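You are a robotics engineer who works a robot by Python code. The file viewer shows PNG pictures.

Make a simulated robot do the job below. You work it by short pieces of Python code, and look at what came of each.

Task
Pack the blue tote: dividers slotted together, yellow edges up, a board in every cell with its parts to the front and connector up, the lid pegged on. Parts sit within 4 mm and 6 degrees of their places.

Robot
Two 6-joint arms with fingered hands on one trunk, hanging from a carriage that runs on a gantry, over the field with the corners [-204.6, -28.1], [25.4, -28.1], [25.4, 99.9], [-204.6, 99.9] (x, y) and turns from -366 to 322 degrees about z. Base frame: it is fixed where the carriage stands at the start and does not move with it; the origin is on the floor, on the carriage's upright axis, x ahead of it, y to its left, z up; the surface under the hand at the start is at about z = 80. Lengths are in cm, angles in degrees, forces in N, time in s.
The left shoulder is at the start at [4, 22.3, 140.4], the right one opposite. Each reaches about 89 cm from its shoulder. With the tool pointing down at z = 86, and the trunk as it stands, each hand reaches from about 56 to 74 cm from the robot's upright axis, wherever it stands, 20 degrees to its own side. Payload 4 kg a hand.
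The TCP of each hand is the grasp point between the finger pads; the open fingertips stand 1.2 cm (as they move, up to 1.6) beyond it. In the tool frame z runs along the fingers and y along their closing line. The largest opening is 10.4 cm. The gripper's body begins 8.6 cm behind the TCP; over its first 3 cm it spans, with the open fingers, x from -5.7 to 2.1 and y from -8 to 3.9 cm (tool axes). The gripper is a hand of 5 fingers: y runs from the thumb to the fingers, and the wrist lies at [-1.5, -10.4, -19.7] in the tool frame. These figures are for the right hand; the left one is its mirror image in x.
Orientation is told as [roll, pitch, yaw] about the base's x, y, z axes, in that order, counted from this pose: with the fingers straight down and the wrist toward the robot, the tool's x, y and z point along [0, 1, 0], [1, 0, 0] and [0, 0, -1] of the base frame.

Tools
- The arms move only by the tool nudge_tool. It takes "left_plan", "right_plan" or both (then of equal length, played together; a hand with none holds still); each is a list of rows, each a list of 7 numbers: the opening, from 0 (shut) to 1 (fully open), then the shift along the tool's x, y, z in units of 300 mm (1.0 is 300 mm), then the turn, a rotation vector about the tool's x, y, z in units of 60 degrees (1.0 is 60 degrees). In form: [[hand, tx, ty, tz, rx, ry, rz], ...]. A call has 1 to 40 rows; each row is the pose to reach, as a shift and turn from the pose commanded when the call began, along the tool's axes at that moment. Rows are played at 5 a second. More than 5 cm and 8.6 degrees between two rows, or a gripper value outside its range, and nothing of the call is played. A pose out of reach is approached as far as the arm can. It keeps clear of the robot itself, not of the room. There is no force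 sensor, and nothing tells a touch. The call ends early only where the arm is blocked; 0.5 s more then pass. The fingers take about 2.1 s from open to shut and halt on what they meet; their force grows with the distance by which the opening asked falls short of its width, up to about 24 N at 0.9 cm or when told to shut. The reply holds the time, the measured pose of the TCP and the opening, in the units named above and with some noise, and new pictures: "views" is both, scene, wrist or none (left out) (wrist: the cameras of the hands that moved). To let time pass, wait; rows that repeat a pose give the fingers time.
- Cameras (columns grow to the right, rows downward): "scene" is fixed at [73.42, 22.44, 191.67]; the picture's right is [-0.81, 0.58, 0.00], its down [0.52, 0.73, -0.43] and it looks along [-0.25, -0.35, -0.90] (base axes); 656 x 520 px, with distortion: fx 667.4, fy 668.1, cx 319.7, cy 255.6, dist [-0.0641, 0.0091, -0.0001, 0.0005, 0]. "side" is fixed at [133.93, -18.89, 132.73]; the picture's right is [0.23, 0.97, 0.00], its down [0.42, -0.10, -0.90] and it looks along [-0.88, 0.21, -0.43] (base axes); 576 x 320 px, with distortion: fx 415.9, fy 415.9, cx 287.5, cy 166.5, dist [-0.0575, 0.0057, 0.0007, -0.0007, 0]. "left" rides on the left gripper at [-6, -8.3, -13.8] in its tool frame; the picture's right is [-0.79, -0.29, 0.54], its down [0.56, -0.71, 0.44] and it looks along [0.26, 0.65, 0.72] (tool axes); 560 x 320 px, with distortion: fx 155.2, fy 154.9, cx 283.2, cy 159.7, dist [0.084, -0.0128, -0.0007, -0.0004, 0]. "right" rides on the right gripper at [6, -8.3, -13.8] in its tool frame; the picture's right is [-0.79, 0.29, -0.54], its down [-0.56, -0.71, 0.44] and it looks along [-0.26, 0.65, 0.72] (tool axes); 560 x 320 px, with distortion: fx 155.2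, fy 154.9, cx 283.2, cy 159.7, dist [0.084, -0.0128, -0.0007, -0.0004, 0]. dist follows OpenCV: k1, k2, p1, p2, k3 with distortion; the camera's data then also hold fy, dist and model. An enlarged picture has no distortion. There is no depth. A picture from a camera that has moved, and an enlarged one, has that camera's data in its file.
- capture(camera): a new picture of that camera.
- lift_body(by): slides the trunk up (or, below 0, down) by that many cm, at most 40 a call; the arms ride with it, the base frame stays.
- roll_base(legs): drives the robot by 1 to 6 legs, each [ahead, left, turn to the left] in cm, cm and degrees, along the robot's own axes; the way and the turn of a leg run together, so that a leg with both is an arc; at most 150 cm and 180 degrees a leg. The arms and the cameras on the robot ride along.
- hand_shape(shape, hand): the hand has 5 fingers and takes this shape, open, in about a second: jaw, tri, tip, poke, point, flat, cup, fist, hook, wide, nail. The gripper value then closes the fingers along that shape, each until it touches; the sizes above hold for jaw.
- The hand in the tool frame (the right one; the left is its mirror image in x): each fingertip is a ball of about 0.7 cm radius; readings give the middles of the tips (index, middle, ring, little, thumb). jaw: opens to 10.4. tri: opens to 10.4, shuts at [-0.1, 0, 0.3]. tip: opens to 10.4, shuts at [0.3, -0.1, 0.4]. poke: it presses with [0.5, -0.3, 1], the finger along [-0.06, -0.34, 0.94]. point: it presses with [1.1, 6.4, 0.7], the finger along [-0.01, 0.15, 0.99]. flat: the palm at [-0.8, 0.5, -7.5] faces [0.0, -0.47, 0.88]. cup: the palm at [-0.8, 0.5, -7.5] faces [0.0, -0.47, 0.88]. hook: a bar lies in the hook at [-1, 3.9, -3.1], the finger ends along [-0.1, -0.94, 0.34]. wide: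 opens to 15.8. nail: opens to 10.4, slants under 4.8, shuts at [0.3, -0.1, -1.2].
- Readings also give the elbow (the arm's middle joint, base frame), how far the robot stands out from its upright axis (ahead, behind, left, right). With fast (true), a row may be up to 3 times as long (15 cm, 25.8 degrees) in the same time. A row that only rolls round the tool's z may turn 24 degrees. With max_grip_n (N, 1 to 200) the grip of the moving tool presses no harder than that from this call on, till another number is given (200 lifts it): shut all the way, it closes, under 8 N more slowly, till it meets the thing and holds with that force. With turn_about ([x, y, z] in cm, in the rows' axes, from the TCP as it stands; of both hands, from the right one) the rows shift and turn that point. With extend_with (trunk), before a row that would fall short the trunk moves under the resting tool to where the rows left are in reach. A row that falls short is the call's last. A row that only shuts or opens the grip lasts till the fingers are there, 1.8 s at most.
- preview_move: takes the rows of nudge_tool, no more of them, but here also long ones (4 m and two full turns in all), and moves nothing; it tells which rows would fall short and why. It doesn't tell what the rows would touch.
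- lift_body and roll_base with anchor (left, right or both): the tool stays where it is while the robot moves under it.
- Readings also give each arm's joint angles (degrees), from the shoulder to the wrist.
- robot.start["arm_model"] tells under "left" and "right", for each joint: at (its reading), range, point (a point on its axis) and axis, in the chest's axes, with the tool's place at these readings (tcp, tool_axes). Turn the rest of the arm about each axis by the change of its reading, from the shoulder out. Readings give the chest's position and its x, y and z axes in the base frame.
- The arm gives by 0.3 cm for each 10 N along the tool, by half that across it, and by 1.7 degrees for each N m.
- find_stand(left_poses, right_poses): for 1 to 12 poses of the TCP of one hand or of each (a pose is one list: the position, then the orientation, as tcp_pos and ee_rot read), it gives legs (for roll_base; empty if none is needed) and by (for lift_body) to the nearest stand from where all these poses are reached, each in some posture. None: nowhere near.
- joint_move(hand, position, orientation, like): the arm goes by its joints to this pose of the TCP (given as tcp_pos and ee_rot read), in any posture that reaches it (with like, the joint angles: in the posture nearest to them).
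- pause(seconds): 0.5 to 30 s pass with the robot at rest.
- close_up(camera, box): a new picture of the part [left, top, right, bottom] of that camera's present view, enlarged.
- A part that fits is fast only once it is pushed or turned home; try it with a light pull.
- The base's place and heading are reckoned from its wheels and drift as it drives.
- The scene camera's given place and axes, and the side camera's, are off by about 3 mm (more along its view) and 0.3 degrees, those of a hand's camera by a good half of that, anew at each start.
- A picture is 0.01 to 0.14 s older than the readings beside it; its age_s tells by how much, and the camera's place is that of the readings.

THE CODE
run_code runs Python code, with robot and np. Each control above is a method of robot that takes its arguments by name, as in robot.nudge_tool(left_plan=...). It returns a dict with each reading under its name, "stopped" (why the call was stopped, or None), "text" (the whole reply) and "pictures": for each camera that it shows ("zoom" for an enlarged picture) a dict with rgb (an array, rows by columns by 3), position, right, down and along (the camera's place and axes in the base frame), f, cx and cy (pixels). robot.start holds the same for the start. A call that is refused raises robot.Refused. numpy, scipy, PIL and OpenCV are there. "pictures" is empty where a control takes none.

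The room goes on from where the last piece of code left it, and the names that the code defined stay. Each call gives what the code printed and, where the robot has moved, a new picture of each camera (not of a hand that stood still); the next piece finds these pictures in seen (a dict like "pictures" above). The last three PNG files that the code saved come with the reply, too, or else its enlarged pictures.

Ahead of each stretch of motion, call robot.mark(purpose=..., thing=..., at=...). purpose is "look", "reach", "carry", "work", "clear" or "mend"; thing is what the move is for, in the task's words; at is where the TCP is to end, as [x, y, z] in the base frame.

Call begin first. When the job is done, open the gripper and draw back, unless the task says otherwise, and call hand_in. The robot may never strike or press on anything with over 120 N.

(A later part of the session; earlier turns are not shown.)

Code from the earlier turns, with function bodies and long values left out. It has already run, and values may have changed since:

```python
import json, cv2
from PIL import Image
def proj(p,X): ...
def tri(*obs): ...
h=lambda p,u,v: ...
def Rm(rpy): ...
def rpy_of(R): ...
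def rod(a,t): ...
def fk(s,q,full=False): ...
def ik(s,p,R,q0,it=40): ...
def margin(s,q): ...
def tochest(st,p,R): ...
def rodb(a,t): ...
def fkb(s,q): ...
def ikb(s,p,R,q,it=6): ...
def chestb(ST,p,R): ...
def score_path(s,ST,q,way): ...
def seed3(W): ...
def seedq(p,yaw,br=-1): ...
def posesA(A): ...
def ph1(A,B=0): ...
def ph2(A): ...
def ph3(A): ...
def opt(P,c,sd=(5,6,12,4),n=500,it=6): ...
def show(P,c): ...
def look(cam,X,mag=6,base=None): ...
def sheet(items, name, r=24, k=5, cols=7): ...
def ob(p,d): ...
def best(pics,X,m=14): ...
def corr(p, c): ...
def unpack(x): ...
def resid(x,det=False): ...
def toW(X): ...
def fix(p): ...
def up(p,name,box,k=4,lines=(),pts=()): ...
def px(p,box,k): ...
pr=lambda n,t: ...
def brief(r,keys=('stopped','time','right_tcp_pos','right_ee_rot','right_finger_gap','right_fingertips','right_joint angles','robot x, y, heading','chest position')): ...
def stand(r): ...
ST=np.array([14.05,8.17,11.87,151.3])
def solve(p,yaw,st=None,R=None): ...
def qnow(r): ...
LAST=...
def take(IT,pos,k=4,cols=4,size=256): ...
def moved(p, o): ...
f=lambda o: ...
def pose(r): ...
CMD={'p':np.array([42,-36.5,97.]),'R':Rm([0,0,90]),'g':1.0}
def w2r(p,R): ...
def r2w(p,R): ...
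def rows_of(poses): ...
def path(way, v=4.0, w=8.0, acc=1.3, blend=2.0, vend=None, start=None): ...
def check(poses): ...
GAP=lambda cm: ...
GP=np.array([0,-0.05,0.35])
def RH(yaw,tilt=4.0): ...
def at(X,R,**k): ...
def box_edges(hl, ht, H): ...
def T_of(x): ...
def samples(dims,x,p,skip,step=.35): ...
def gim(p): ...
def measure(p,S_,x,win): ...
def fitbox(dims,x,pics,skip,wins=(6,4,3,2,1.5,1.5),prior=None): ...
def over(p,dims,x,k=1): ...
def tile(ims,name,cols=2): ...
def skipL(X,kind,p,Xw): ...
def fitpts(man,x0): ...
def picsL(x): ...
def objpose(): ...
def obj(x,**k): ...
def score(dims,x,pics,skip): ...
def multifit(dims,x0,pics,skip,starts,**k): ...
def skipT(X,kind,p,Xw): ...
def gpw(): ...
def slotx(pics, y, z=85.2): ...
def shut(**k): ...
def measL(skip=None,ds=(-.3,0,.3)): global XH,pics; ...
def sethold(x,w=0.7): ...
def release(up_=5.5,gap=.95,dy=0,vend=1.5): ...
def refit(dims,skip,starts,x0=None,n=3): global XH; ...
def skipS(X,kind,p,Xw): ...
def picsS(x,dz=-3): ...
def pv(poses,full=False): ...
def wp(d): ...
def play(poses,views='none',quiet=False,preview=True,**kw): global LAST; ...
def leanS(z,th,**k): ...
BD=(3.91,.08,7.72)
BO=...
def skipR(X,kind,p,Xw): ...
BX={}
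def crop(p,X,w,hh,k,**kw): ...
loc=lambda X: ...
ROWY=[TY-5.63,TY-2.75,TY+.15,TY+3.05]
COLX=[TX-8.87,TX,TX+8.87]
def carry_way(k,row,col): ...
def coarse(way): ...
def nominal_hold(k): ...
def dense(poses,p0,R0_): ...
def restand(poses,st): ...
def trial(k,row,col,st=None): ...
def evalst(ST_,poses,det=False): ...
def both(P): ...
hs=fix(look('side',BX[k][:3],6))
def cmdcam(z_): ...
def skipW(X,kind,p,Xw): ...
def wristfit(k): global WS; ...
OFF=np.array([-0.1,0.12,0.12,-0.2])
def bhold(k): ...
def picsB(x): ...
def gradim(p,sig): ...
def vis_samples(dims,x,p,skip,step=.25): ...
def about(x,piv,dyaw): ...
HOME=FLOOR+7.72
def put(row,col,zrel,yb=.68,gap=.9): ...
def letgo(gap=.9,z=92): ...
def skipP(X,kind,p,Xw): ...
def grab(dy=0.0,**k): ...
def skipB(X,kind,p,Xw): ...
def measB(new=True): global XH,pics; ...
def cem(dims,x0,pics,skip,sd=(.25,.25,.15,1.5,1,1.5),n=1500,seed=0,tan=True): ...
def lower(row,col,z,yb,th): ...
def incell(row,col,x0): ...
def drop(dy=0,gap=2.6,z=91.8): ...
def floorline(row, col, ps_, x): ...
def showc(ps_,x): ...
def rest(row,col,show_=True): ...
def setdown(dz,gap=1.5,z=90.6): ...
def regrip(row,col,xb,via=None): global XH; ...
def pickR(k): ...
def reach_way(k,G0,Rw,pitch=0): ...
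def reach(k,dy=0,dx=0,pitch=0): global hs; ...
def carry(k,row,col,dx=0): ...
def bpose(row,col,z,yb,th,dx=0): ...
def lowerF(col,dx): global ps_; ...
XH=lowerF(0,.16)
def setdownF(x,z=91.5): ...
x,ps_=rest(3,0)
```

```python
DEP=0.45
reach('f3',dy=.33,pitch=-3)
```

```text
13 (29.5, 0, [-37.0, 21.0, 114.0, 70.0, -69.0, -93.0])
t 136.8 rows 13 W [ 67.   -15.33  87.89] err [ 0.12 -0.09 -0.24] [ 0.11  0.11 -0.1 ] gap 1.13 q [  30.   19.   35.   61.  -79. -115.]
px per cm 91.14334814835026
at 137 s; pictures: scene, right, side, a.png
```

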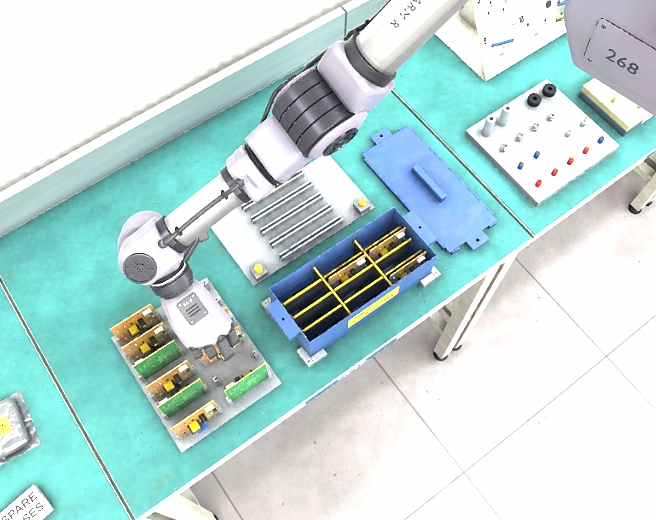

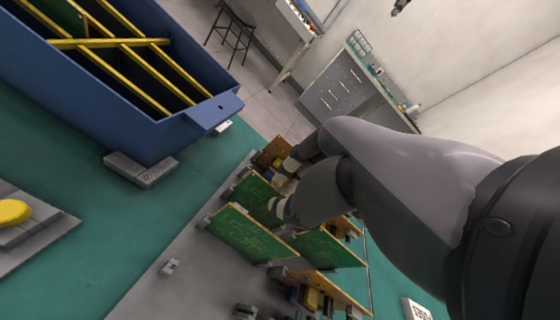

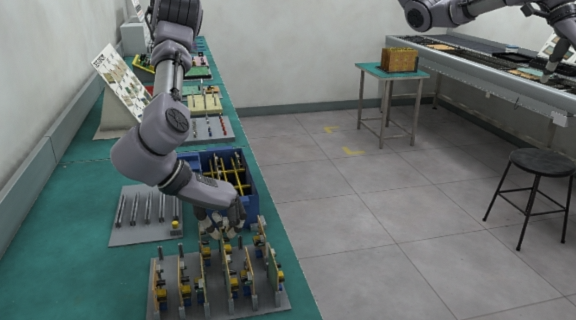

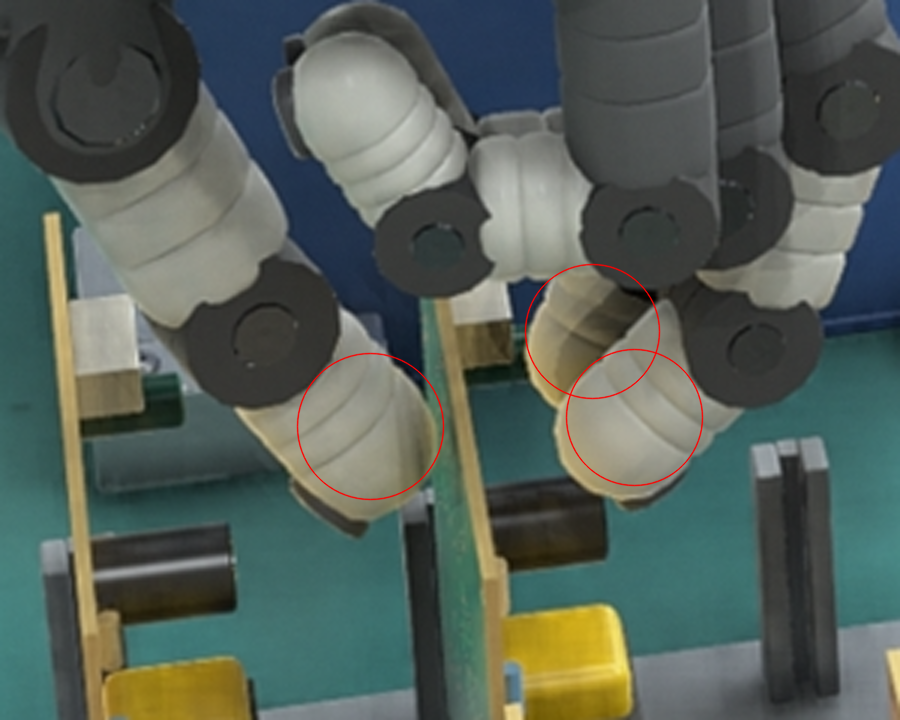

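```python
def grab(dy=0.0,dz=0.0,**k):
    d=np.array([0,dy,dz]);ps=[(CMD['p']+d,CMD['R'],GAP(.8))] if dy or dz else []
    r=play(ps+[(CMD['p']+d,CMD['R'],0.0)],**k);print(r['right_fingertips'])
grab(-.18,.1);carry('f3',0,0,dx=-.1)
```

```text
t 138.1 rows 2 W [ 66.94 -15.51  88.03] err [ 0.06 -0.09 -0.2 ] [ 0.1   0.21 -0.19] gap 0.0 q [  30.   19.   36.   61.  -79. -115.]
[[0.64, 0.58, 0.41], [-1.03, 0.51, 0.29], [-2.57, -0.74, -5.69], [-4.21, -1.01, -6.26], [0.0, -0.69, 0.24]]
14 (14.2, 13, [-52.0, 47.0, 125.0, 77.0, -48.0, -85.0])
t 141.4 rows 14 W [ 33.06 -17.34  96.63] err [ 0.07 -0.18 -0.19] [ 0.02  0.   -0.21] gap 0.0 q [-52.  48. 125.  77. -48. -85.]
[[0.67, 0.5, 0.47], [-0.99, 0.46, 0.33], [-2.73, -0.36, -6.49], [-4.23, -0.73, -7.03], [0.02, -0.56, 0.28]]
210 [ 33.06 -17.46  96.96  -0.44  -0.51  -0.27] [ 0.05 -0.29  0.01 -0.44 -0.51 -0.27]
210 [ 33.05 -17.46  96.96  -0.43  -0.53  -0.17] [ 0.04 -0.3   0.01 -0.43 -0.53 -0.17]
207 [ 33.05 -17.46  96.95  -0.47  -0.56  -0.2 ] [ 0.04 -0.3  -0.   -0.47 -0.56 -0.2 ]
at 141 s; pictures: scene, right, side, a.png
```

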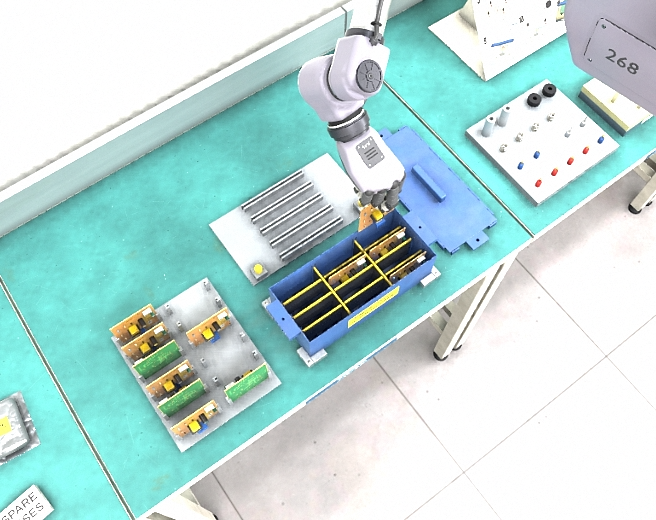

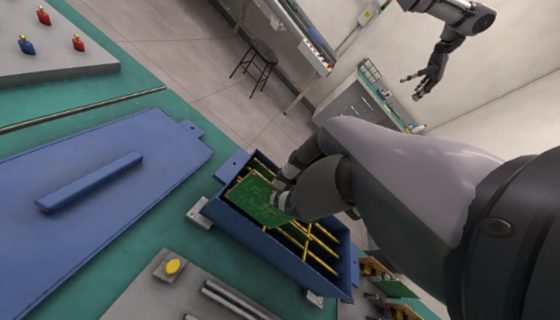

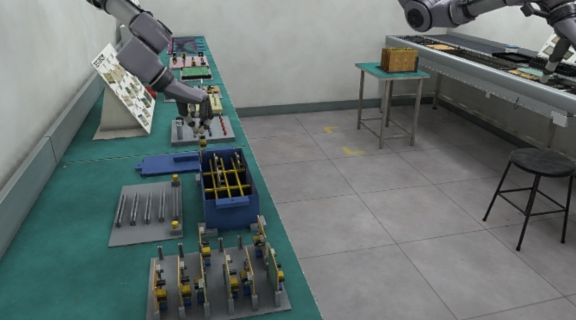

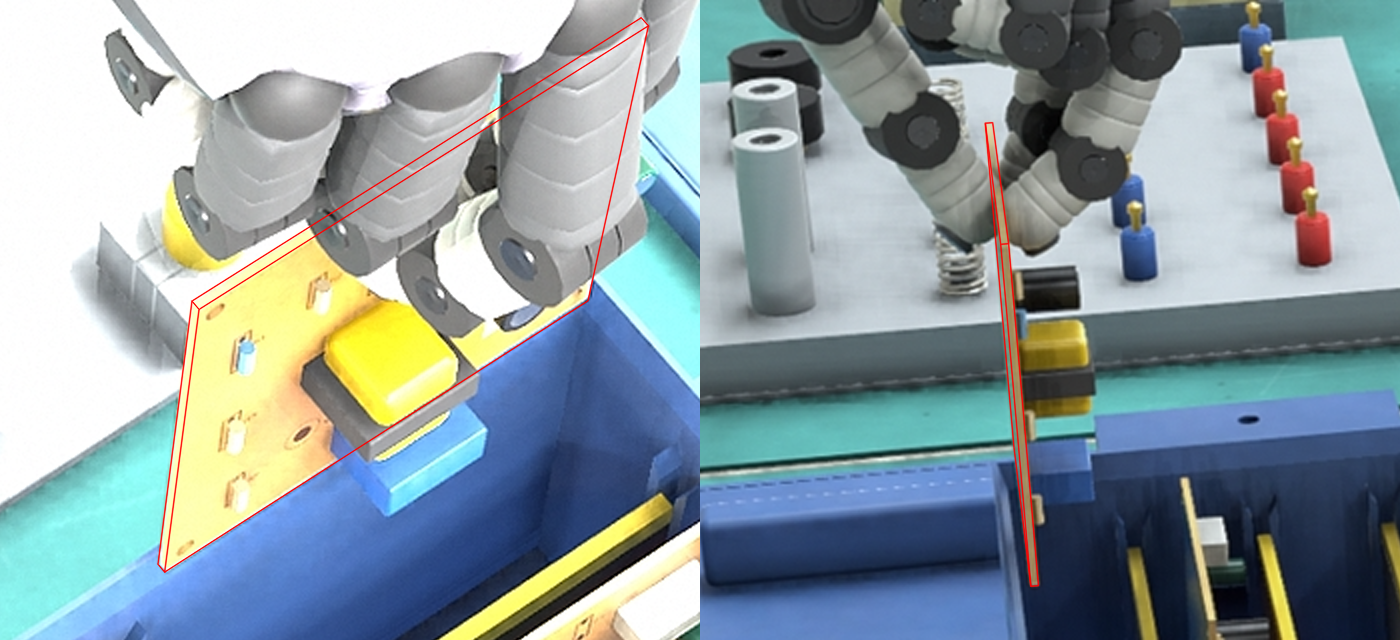

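```python
def rpose(col,z,th,clear,dx): return [COLX[col]+dx,ROWY[0]-(z-88.03)*np.tan(np.radians(th))+.08+clear,z,th,0,0]
def lowerR(col,dx,z=90.1,th=7.8):
    sethold(XH)
    ps=path([obj(bpose(0,col,96.3,.48,0,dx),v=.8),obj(bpose(0,col,93,.52,0,dx)),obj(rpose(col,z+.5,th,.2,dx),v=1.1),obj(rpose(col,z,th,.1,dx),v=.6)],v=1.6,w=4,blend=.25);r=play(ps)
    global ps_
    x,ps_=incell(0,col,objpose());showc(ps_,x);t,R=T_of(x)
    print('gap to wall at ends',[round(float((lambda P:P[1]-ROWY[0])(t+R@np.array([sx,-.08,-(x[2]-88.03)/np.cos(np.radians(x[3]))]))),2) for sx in(-3.9,3.9)]);return x
XH=lowerR(0,-.08)
```

```text
t 143.2 rows 7 W [ 32.95 -17.77  89.77] err [-0.06 -0.06 -0.08] [-0.13  0.03 -0.08] gap 0.0 q [ -40.   37.  103.   92.  -59. -109.]
held [ 0.06 -0.02 -0.1   0.73 -0.32  0.55] yb 0.9455964075775256
gap to wall at ends [0.06, 0.13]
at 143 s; pictures: scene, right, side, a.png
```

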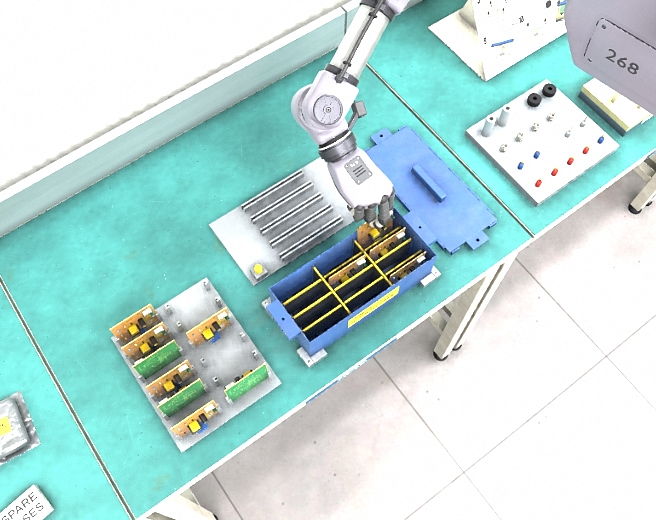

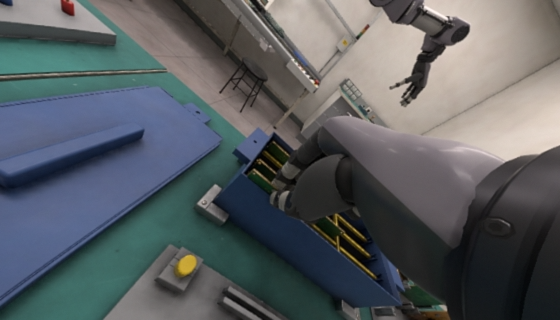

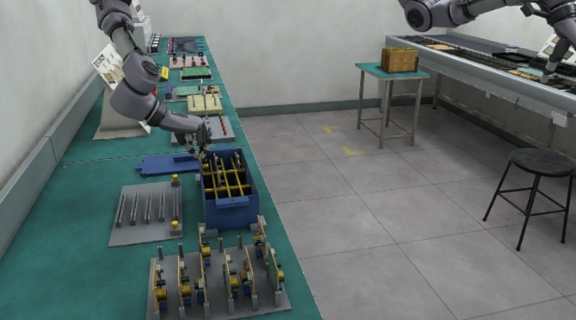

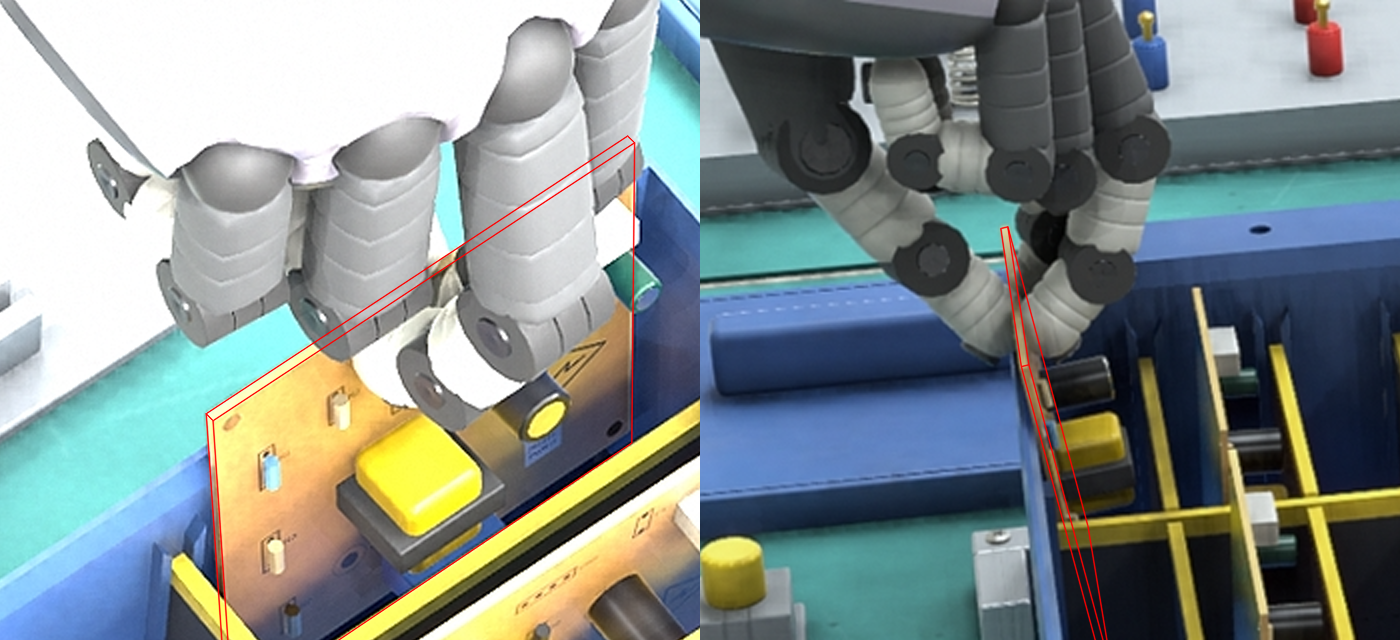

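```python
G0,Rw=gpw();r=play(path([at(G0+[0,-.13,-.2],Rw)],v=.4))
x,ps_=incell(0,0,objpose())
robot.mark(purpose='clear',thing='board',at=[*G0[:2],91.8])
r=play([(CMD['p'],CMD['R'],GAP(2.4))],max_grip_n=200)
x,ps_=rest(0,0)
```

```text
t 143.7 rows 1 W [ 33.1  -17.98  89.55] err [ 0.09 -0.14 -0.1 ] [-0.03  0.04 -0.08] gap 0.0 q [ -40.   37.  103.   92.  -59. -109.]
held [ 0.02 -0.03 -0.04  2.03  0.18  0.09] yb 0.9728726329526758
t 145.3 rows 1 W [ 32.96 -17.88  89.68] err [-0.05 -0.04  0.03] [-0.13  0.03 -0.08] gap 2.48 q [ -40.   37.  103.   92.  -59. -109.]
rest (0, 0) 119 top rel [ 0.17  1.   -0.04] [-1.   -0.35 -0.32] lean from top 0.8
at 145 s; pictures: scene, right, side, a.png
```

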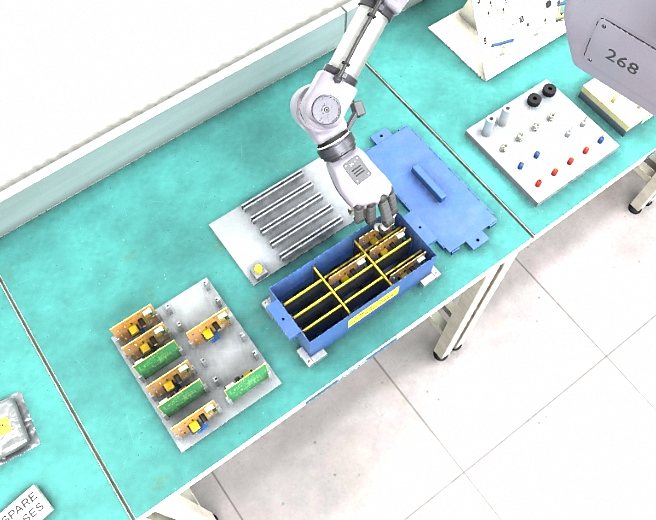

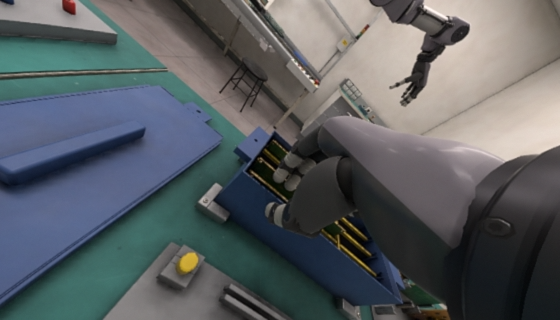

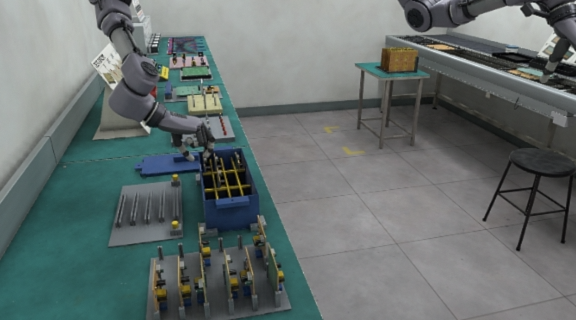

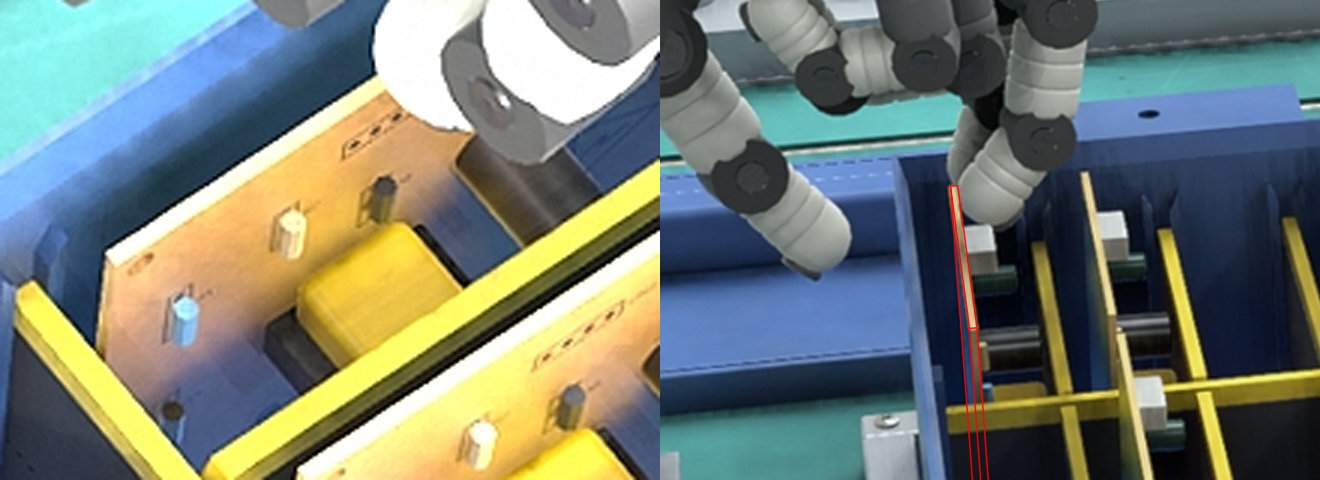

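```python
def reach(k,dy=0,dx=0,pitch=0,lift=0):
    robot.mark(purpose='reach',thing='board',at=[*BX[k][:2],88])
    G0,Rw=gpw();way=reach_way(k,G0,Rw,pitch);way[0]['g']=GAP(1.2)
    for d in way[-4:]: d['p']=d['p']+[dx,dy,0]
    if lift: way=[at(G0+[0,0,lift],Rw,v=2)]+way
    ps=path(way,v=4.5,blend=1.0);print(len(ps),check(ps));r=play(ps)
    global hs
    hs=fix(look('side',BX[k][:3],6));pw,Rw=r2w(CMD['p'],CMD['R']);tips=[pw+Rw@np.array(t) for t in LAST['right_fingertips']]
    u0,v0=np.clip(proj(hs,BX[k][:3])[0].astype(int)-[150,120],0,[276,80]);im=up(hs,None,(u0,v0,u0+300,v0+240),3)
    for i in(0,1,4):
        u,v=(proj(hs,tips[i])[0]-[u0,v0]+.5)*3-.5;cv2.circle(im,(int(round(u)),int(round(v))),int(3*(.8 if i==4 else .74)*hs['f']/np.linalg.norm(tips[i]-hs['position'])),(255,0,0),1,cv2.LINE_AA)
    Image.fromarray(im).save('a.png');print('px per cm',3*hs['f']/np.linalg.norm(tips[0]-hs['position']))
DEP=0.42
reach('f2',dy=.18,pitch=-8,lift=3)
```

```text
14 (22.7, 1, [-43.0, 43.0, 109.0, 94.0, -55.0, -105.0])
t 148.5 rows 14 W [ 66.77 -19.41  87.98] err [-0.07 -0.03 -0.11] [ 0.01 -0.11  0.12] gap 1.18 q [  26.   23.   40.   66.  -78. -119.]
px per cm 89.64653557227236
at 148 s; pictures: scene, right, side, a.png
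```

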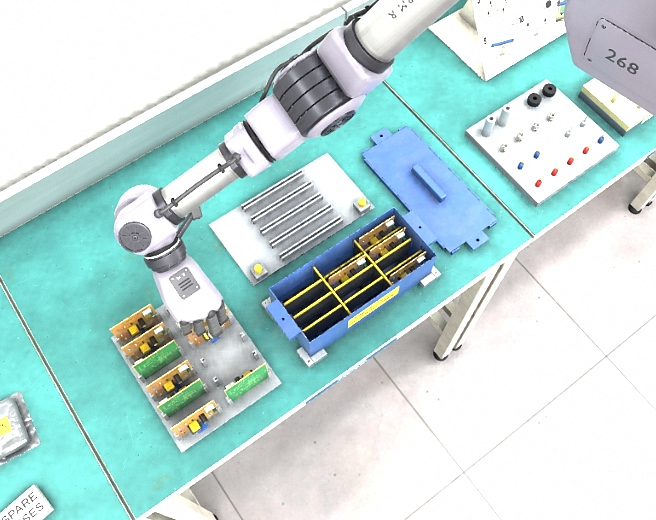

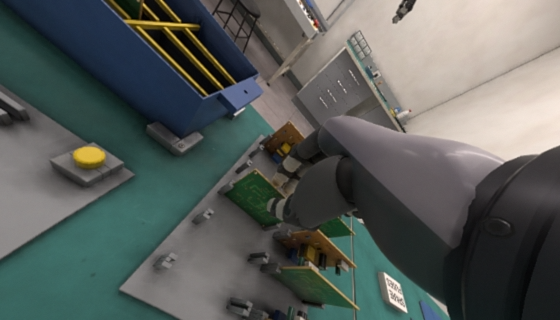

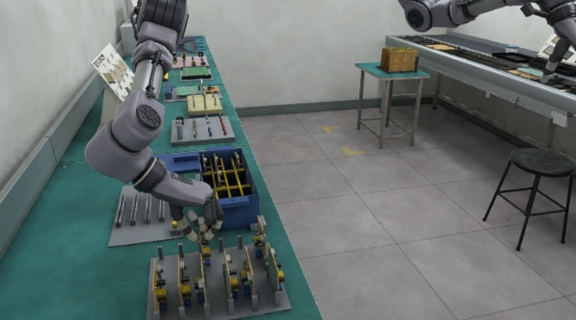

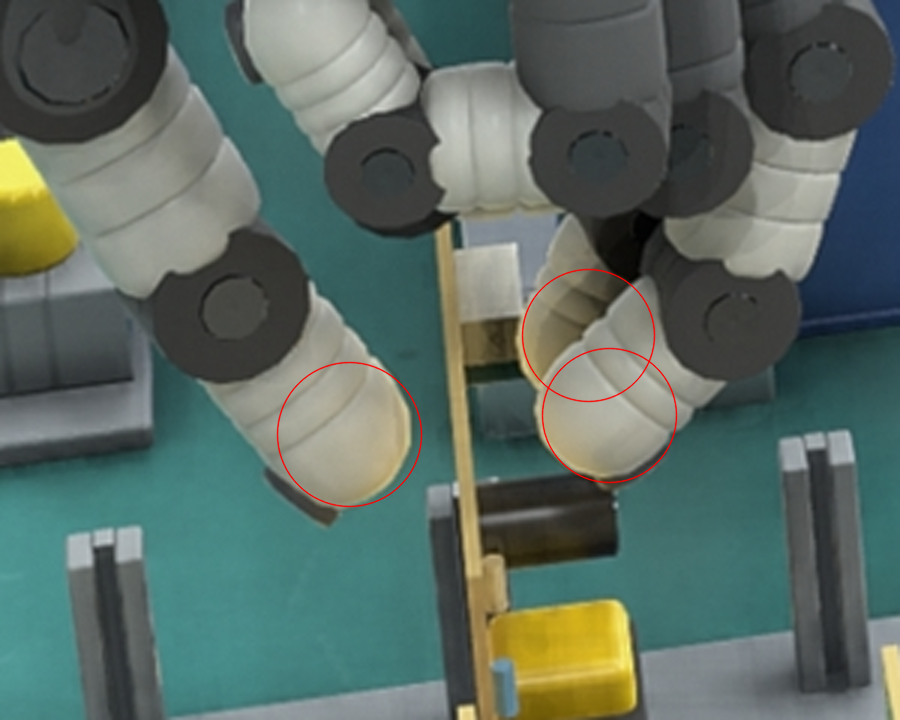

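```python
grab(max_grip_n=12);carry('f2',2,0)
```

```text
t 150.2 rows 1 W [ 66.92 -19.58  88.08] err [ 0.08 -0.2  -0.01] [-0.11 -0.03  0.02] gap 0.0 q [  26.   23.   40.   66.  -78. -119.]
[[0.68, 0.6, 0.41], [-0.96, 0.43, 0.37], [-2.74, -0.73, -6.36], [-4.21, -0.87, -6.83], [0.0, -0.51, 0.27]]
14 (14.9, 12, [-47.0, 29.0, 129.0, 61.0, -60.0, -85.0])
t 153.6 rows 14 W [ 33.14 -11.17  96.5 ] err [ 0.08  0.21 -0.18] [ 0.18  0.11 -0.07] gap 0.0 q [-48.  27. 128.  61. -60. -87.]
[[0.55, 0.77, 0.43], [-1.06, 0.44, 0.43], [-2.66, -0.43, -6.65], [-4.28, -0.71, -7.1], [0.04, -0.46, 0.26]]
202 [ 33.15 -11.43  96.61  -1.33  -0.05  -0.84] [ 0.04 -0.04 -0.34 -1.33 -0.05 -0.84]
201 [ 33.15 -11.42  96.6   -1.37  -0.16  -0.85] [ 0.04 -0.04 -0.35 -1.37 -0.16 -0.85]
200 [ 33.14 -11.43  96.61  -1.27  -0.28  -0.79] [ 0.03 -0.05 -0.34 -1.27 -0.28 -0.79]
at 154 s; pictures: scene, right, side, a.png
```

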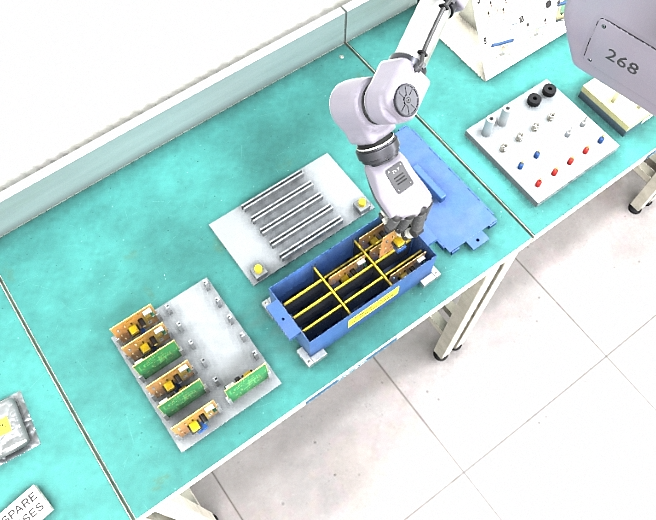

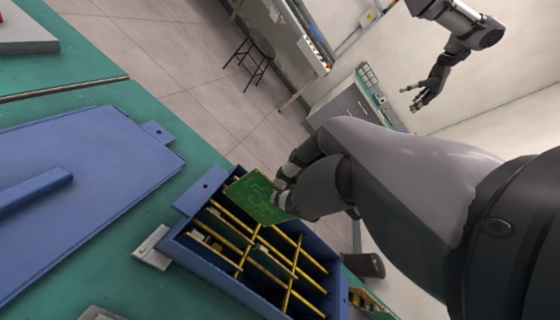

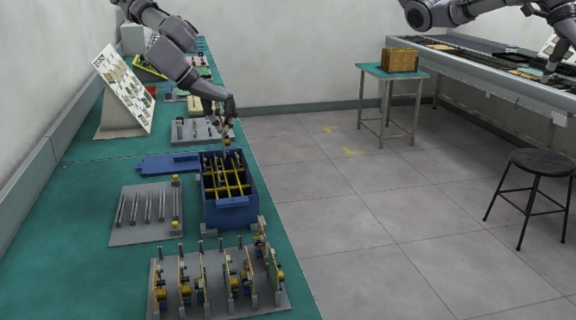

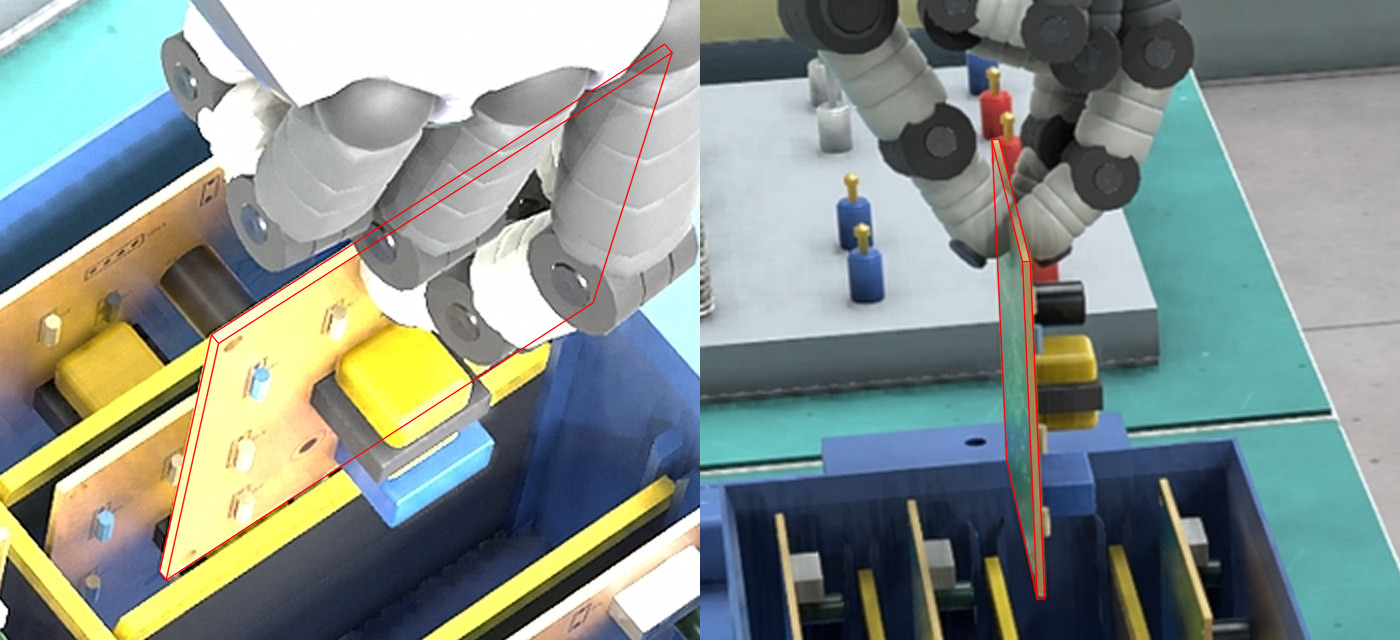

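```python
def putM(row,col,z=91.8,gap=1.1):
    sethold(XH)
    ps=path([obj(bpose(row,col,96.2,.48,0),v=.8),obj(bpose(row,col,89.6,.5,0)),obj(bpose(row,col,HOME+.35,.68,0),v=.6)],v=1.6,w=4,blend=.2);r=play(ps)
    x,ps_=incell(row,col,objpose());yb=(T_of(x)[1]@[0,-.08,-7.72]+x[:3])[1]-ROWY[row]
    tile([over(p,BD,x,2)[c0:c1,250:950] for p,(c0,c1) in zip(ps_,[(200,840),(0,640)])],'b.png',2)
    dz=float(np.clip(x[2]-HOME,.15,.6))+.17;dy=float(np.clip(.68-(yb+x[1]-ROWY[row]-.08)/2,-.15,.2))
    G0,Rw=gpw();r=play(path([at(G0+[0,dy,-.1],Rw),at(G0+[0,dy,-dz],Rw)],v=.3,blend=0))
    letgo(gap,z);return rest(row,col)
x,ps_=putM(2,0,z=92.5)
```

```text
t 156.1 rows 8 W [ 33.08 -11.11  88.15] err [ 0.01 -0.03 -0.33] [-0.13 -0.01 -0.43] gap 0.0 q [ -40.   19.  111.   63.  -62. -102.]
held [ 0.    0.11 -0.07 -0.07 -0.12  0.24] yb 0.7825423032195609
t 156.9 rows 2 W [ 33.21 -11.2   87.86] err [ 0.14 -0.01 -0.17] [-0.03 -0.   -0.43] gap 0.0 q [ -39.   19.  110.   63.  -61. -102.]
t 159.0 rows 4 W [ 33.09 -11.27  92.78] err [ 0.02 -0.08 -0.07] [-0.12 -0.11 -0.34] gap 1.1 q [-44.  24. 120.  63. -61. -94.]
rest (2, 0) 123 top rel [ 0.04  1.13 -0.05] [-3.81  0.    0.05] lean from top 3.0
at 159 s; pictures: scene, right, side, b.png, a.png
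```

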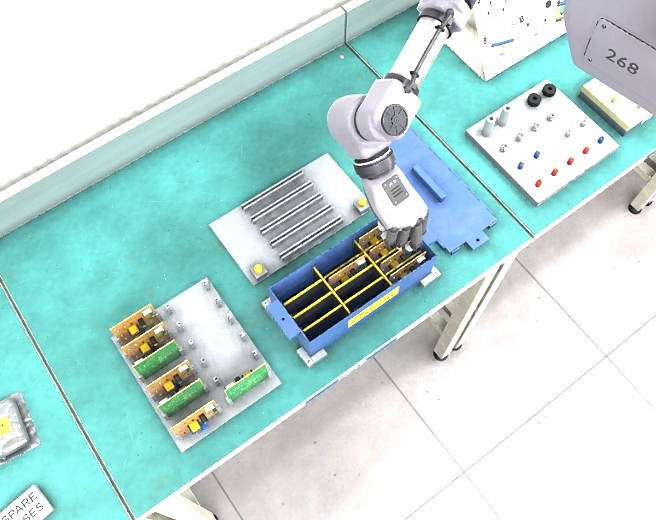

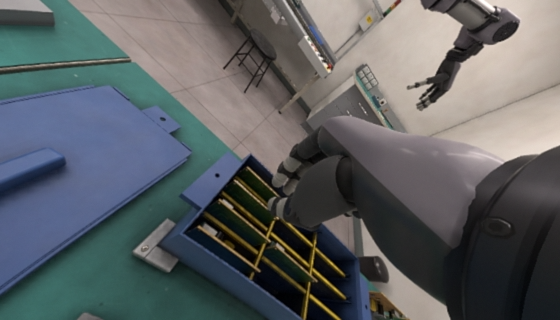

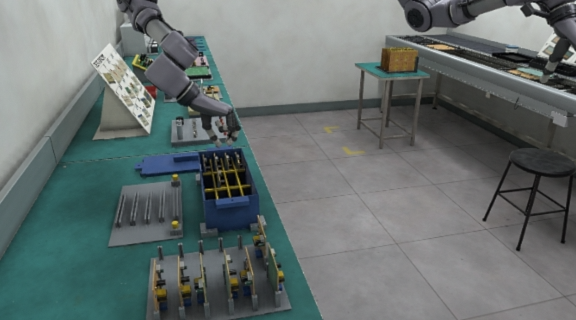

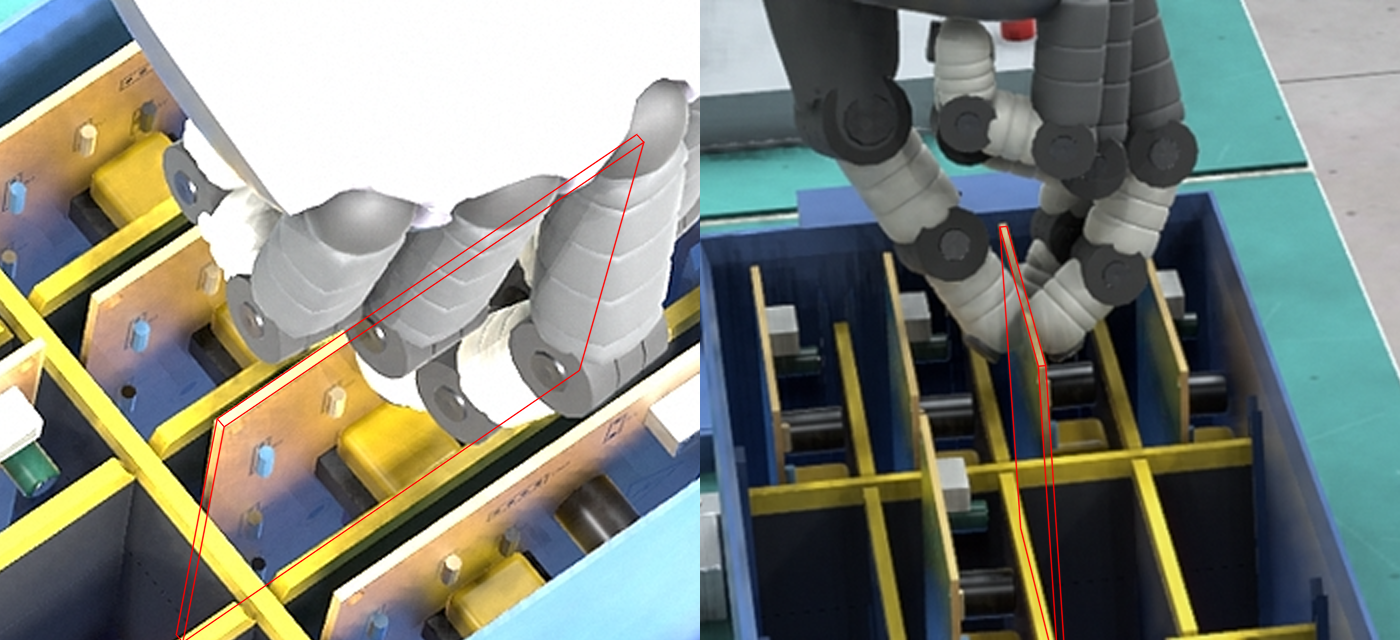

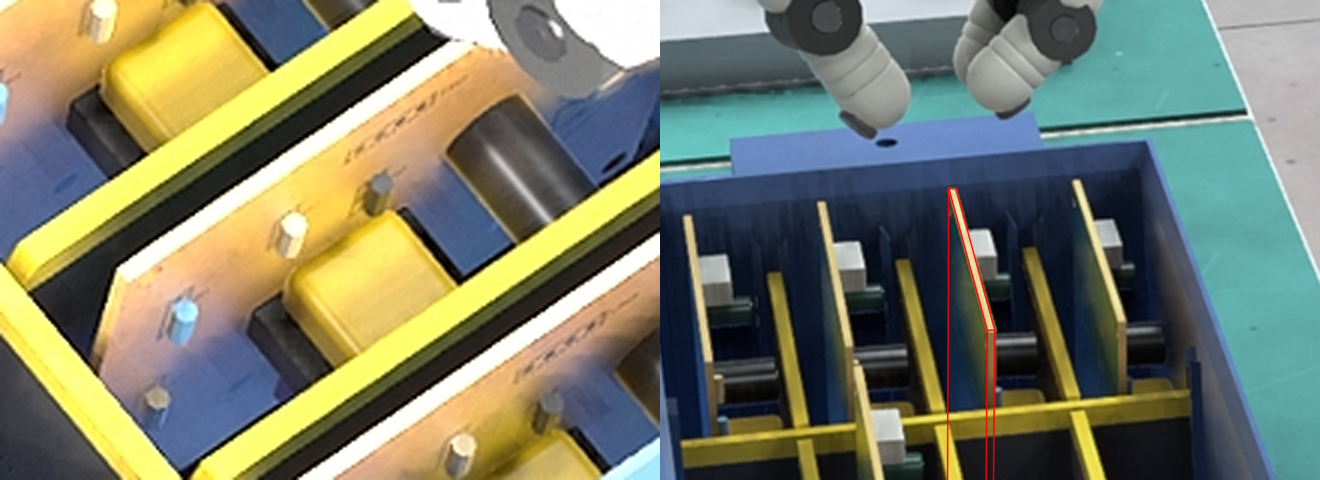

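```python
import inspect
from PIL import Image
a=robot.capture(camera='scene')['pictures']['scene'];b=robot.capture(camera='side')['pictures']['side']
Image.fromarray(a['rgb']).resize((1312,1040),Image.LANCZOS).save('a.png');Image.fromarray(b['rgb']).resize((1152,640),Image.LANCZOS).save('b.png')
print(LAST['text']);print(ST,OFF,GP,CMD);print(BX);print(BO)
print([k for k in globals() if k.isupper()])
```

```text
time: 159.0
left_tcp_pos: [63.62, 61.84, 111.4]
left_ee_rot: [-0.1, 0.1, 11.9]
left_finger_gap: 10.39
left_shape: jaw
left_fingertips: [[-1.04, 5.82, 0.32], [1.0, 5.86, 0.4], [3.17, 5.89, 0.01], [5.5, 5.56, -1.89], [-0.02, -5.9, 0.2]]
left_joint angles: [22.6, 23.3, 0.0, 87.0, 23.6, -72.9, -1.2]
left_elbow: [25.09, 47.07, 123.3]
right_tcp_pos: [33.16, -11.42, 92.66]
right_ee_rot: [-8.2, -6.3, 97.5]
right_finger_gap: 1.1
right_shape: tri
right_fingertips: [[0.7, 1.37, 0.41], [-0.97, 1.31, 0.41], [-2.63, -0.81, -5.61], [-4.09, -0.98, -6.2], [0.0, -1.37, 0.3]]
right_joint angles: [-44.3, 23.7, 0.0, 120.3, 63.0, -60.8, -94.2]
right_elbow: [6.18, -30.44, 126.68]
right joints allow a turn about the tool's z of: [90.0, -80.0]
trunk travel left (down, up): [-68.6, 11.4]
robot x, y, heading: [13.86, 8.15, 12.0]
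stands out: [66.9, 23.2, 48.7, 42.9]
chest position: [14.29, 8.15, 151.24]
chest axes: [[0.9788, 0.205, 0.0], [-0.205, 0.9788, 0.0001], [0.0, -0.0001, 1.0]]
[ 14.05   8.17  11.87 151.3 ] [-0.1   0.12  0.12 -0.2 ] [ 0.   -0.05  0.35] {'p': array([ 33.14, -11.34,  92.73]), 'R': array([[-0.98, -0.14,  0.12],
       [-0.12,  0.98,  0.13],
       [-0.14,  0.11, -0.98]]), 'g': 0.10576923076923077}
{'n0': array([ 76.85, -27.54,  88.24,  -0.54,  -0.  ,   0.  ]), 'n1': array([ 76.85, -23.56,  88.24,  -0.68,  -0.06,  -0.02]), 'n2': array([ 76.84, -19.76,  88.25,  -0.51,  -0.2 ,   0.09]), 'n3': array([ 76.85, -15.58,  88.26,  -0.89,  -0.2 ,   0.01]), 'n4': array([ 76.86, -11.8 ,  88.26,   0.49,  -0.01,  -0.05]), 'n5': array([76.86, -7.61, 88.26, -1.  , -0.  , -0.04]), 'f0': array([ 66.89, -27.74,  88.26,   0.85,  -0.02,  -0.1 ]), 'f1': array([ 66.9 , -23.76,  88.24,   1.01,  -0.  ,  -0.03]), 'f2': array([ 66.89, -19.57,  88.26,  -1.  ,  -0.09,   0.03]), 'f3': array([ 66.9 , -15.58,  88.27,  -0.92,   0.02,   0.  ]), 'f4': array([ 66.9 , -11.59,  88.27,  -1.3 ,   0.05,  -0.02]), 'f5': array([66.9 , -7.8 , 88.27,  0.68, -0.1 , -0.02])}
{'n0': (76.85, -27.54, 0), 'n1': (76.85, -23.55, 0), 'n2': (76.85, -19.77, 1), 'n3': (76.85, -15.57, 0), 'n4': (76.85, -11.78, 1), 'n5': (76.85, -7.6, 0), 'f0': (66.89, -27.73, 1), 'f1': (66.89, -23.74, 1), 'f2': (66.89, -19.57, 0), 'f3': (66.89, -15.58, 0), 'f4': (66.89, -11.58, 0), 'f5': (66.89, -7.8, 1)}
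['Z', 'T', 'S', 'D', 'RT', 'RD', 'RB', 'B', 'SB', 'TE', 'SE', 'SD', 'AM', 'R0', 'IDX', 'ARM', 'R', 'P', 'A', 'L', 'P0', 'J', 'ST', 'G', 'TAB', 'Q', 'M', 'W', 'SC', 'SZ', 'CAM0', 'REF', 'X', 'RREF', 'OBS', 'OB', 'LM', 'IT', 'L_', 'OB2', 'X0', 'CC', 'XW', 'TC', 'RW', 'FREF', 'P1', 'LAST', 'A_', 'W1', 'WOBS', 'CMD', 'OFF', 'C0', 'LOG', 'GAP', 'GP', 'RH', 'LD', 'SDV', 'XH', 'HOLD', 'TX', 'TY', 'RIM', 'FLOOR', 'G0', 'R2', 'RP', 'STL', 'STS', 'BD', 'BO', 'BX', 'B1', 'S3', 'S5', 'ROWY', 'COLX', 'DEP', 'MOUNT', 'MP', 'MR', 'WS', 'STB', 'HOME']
at 159 s; pictures: a.png, b.png
```

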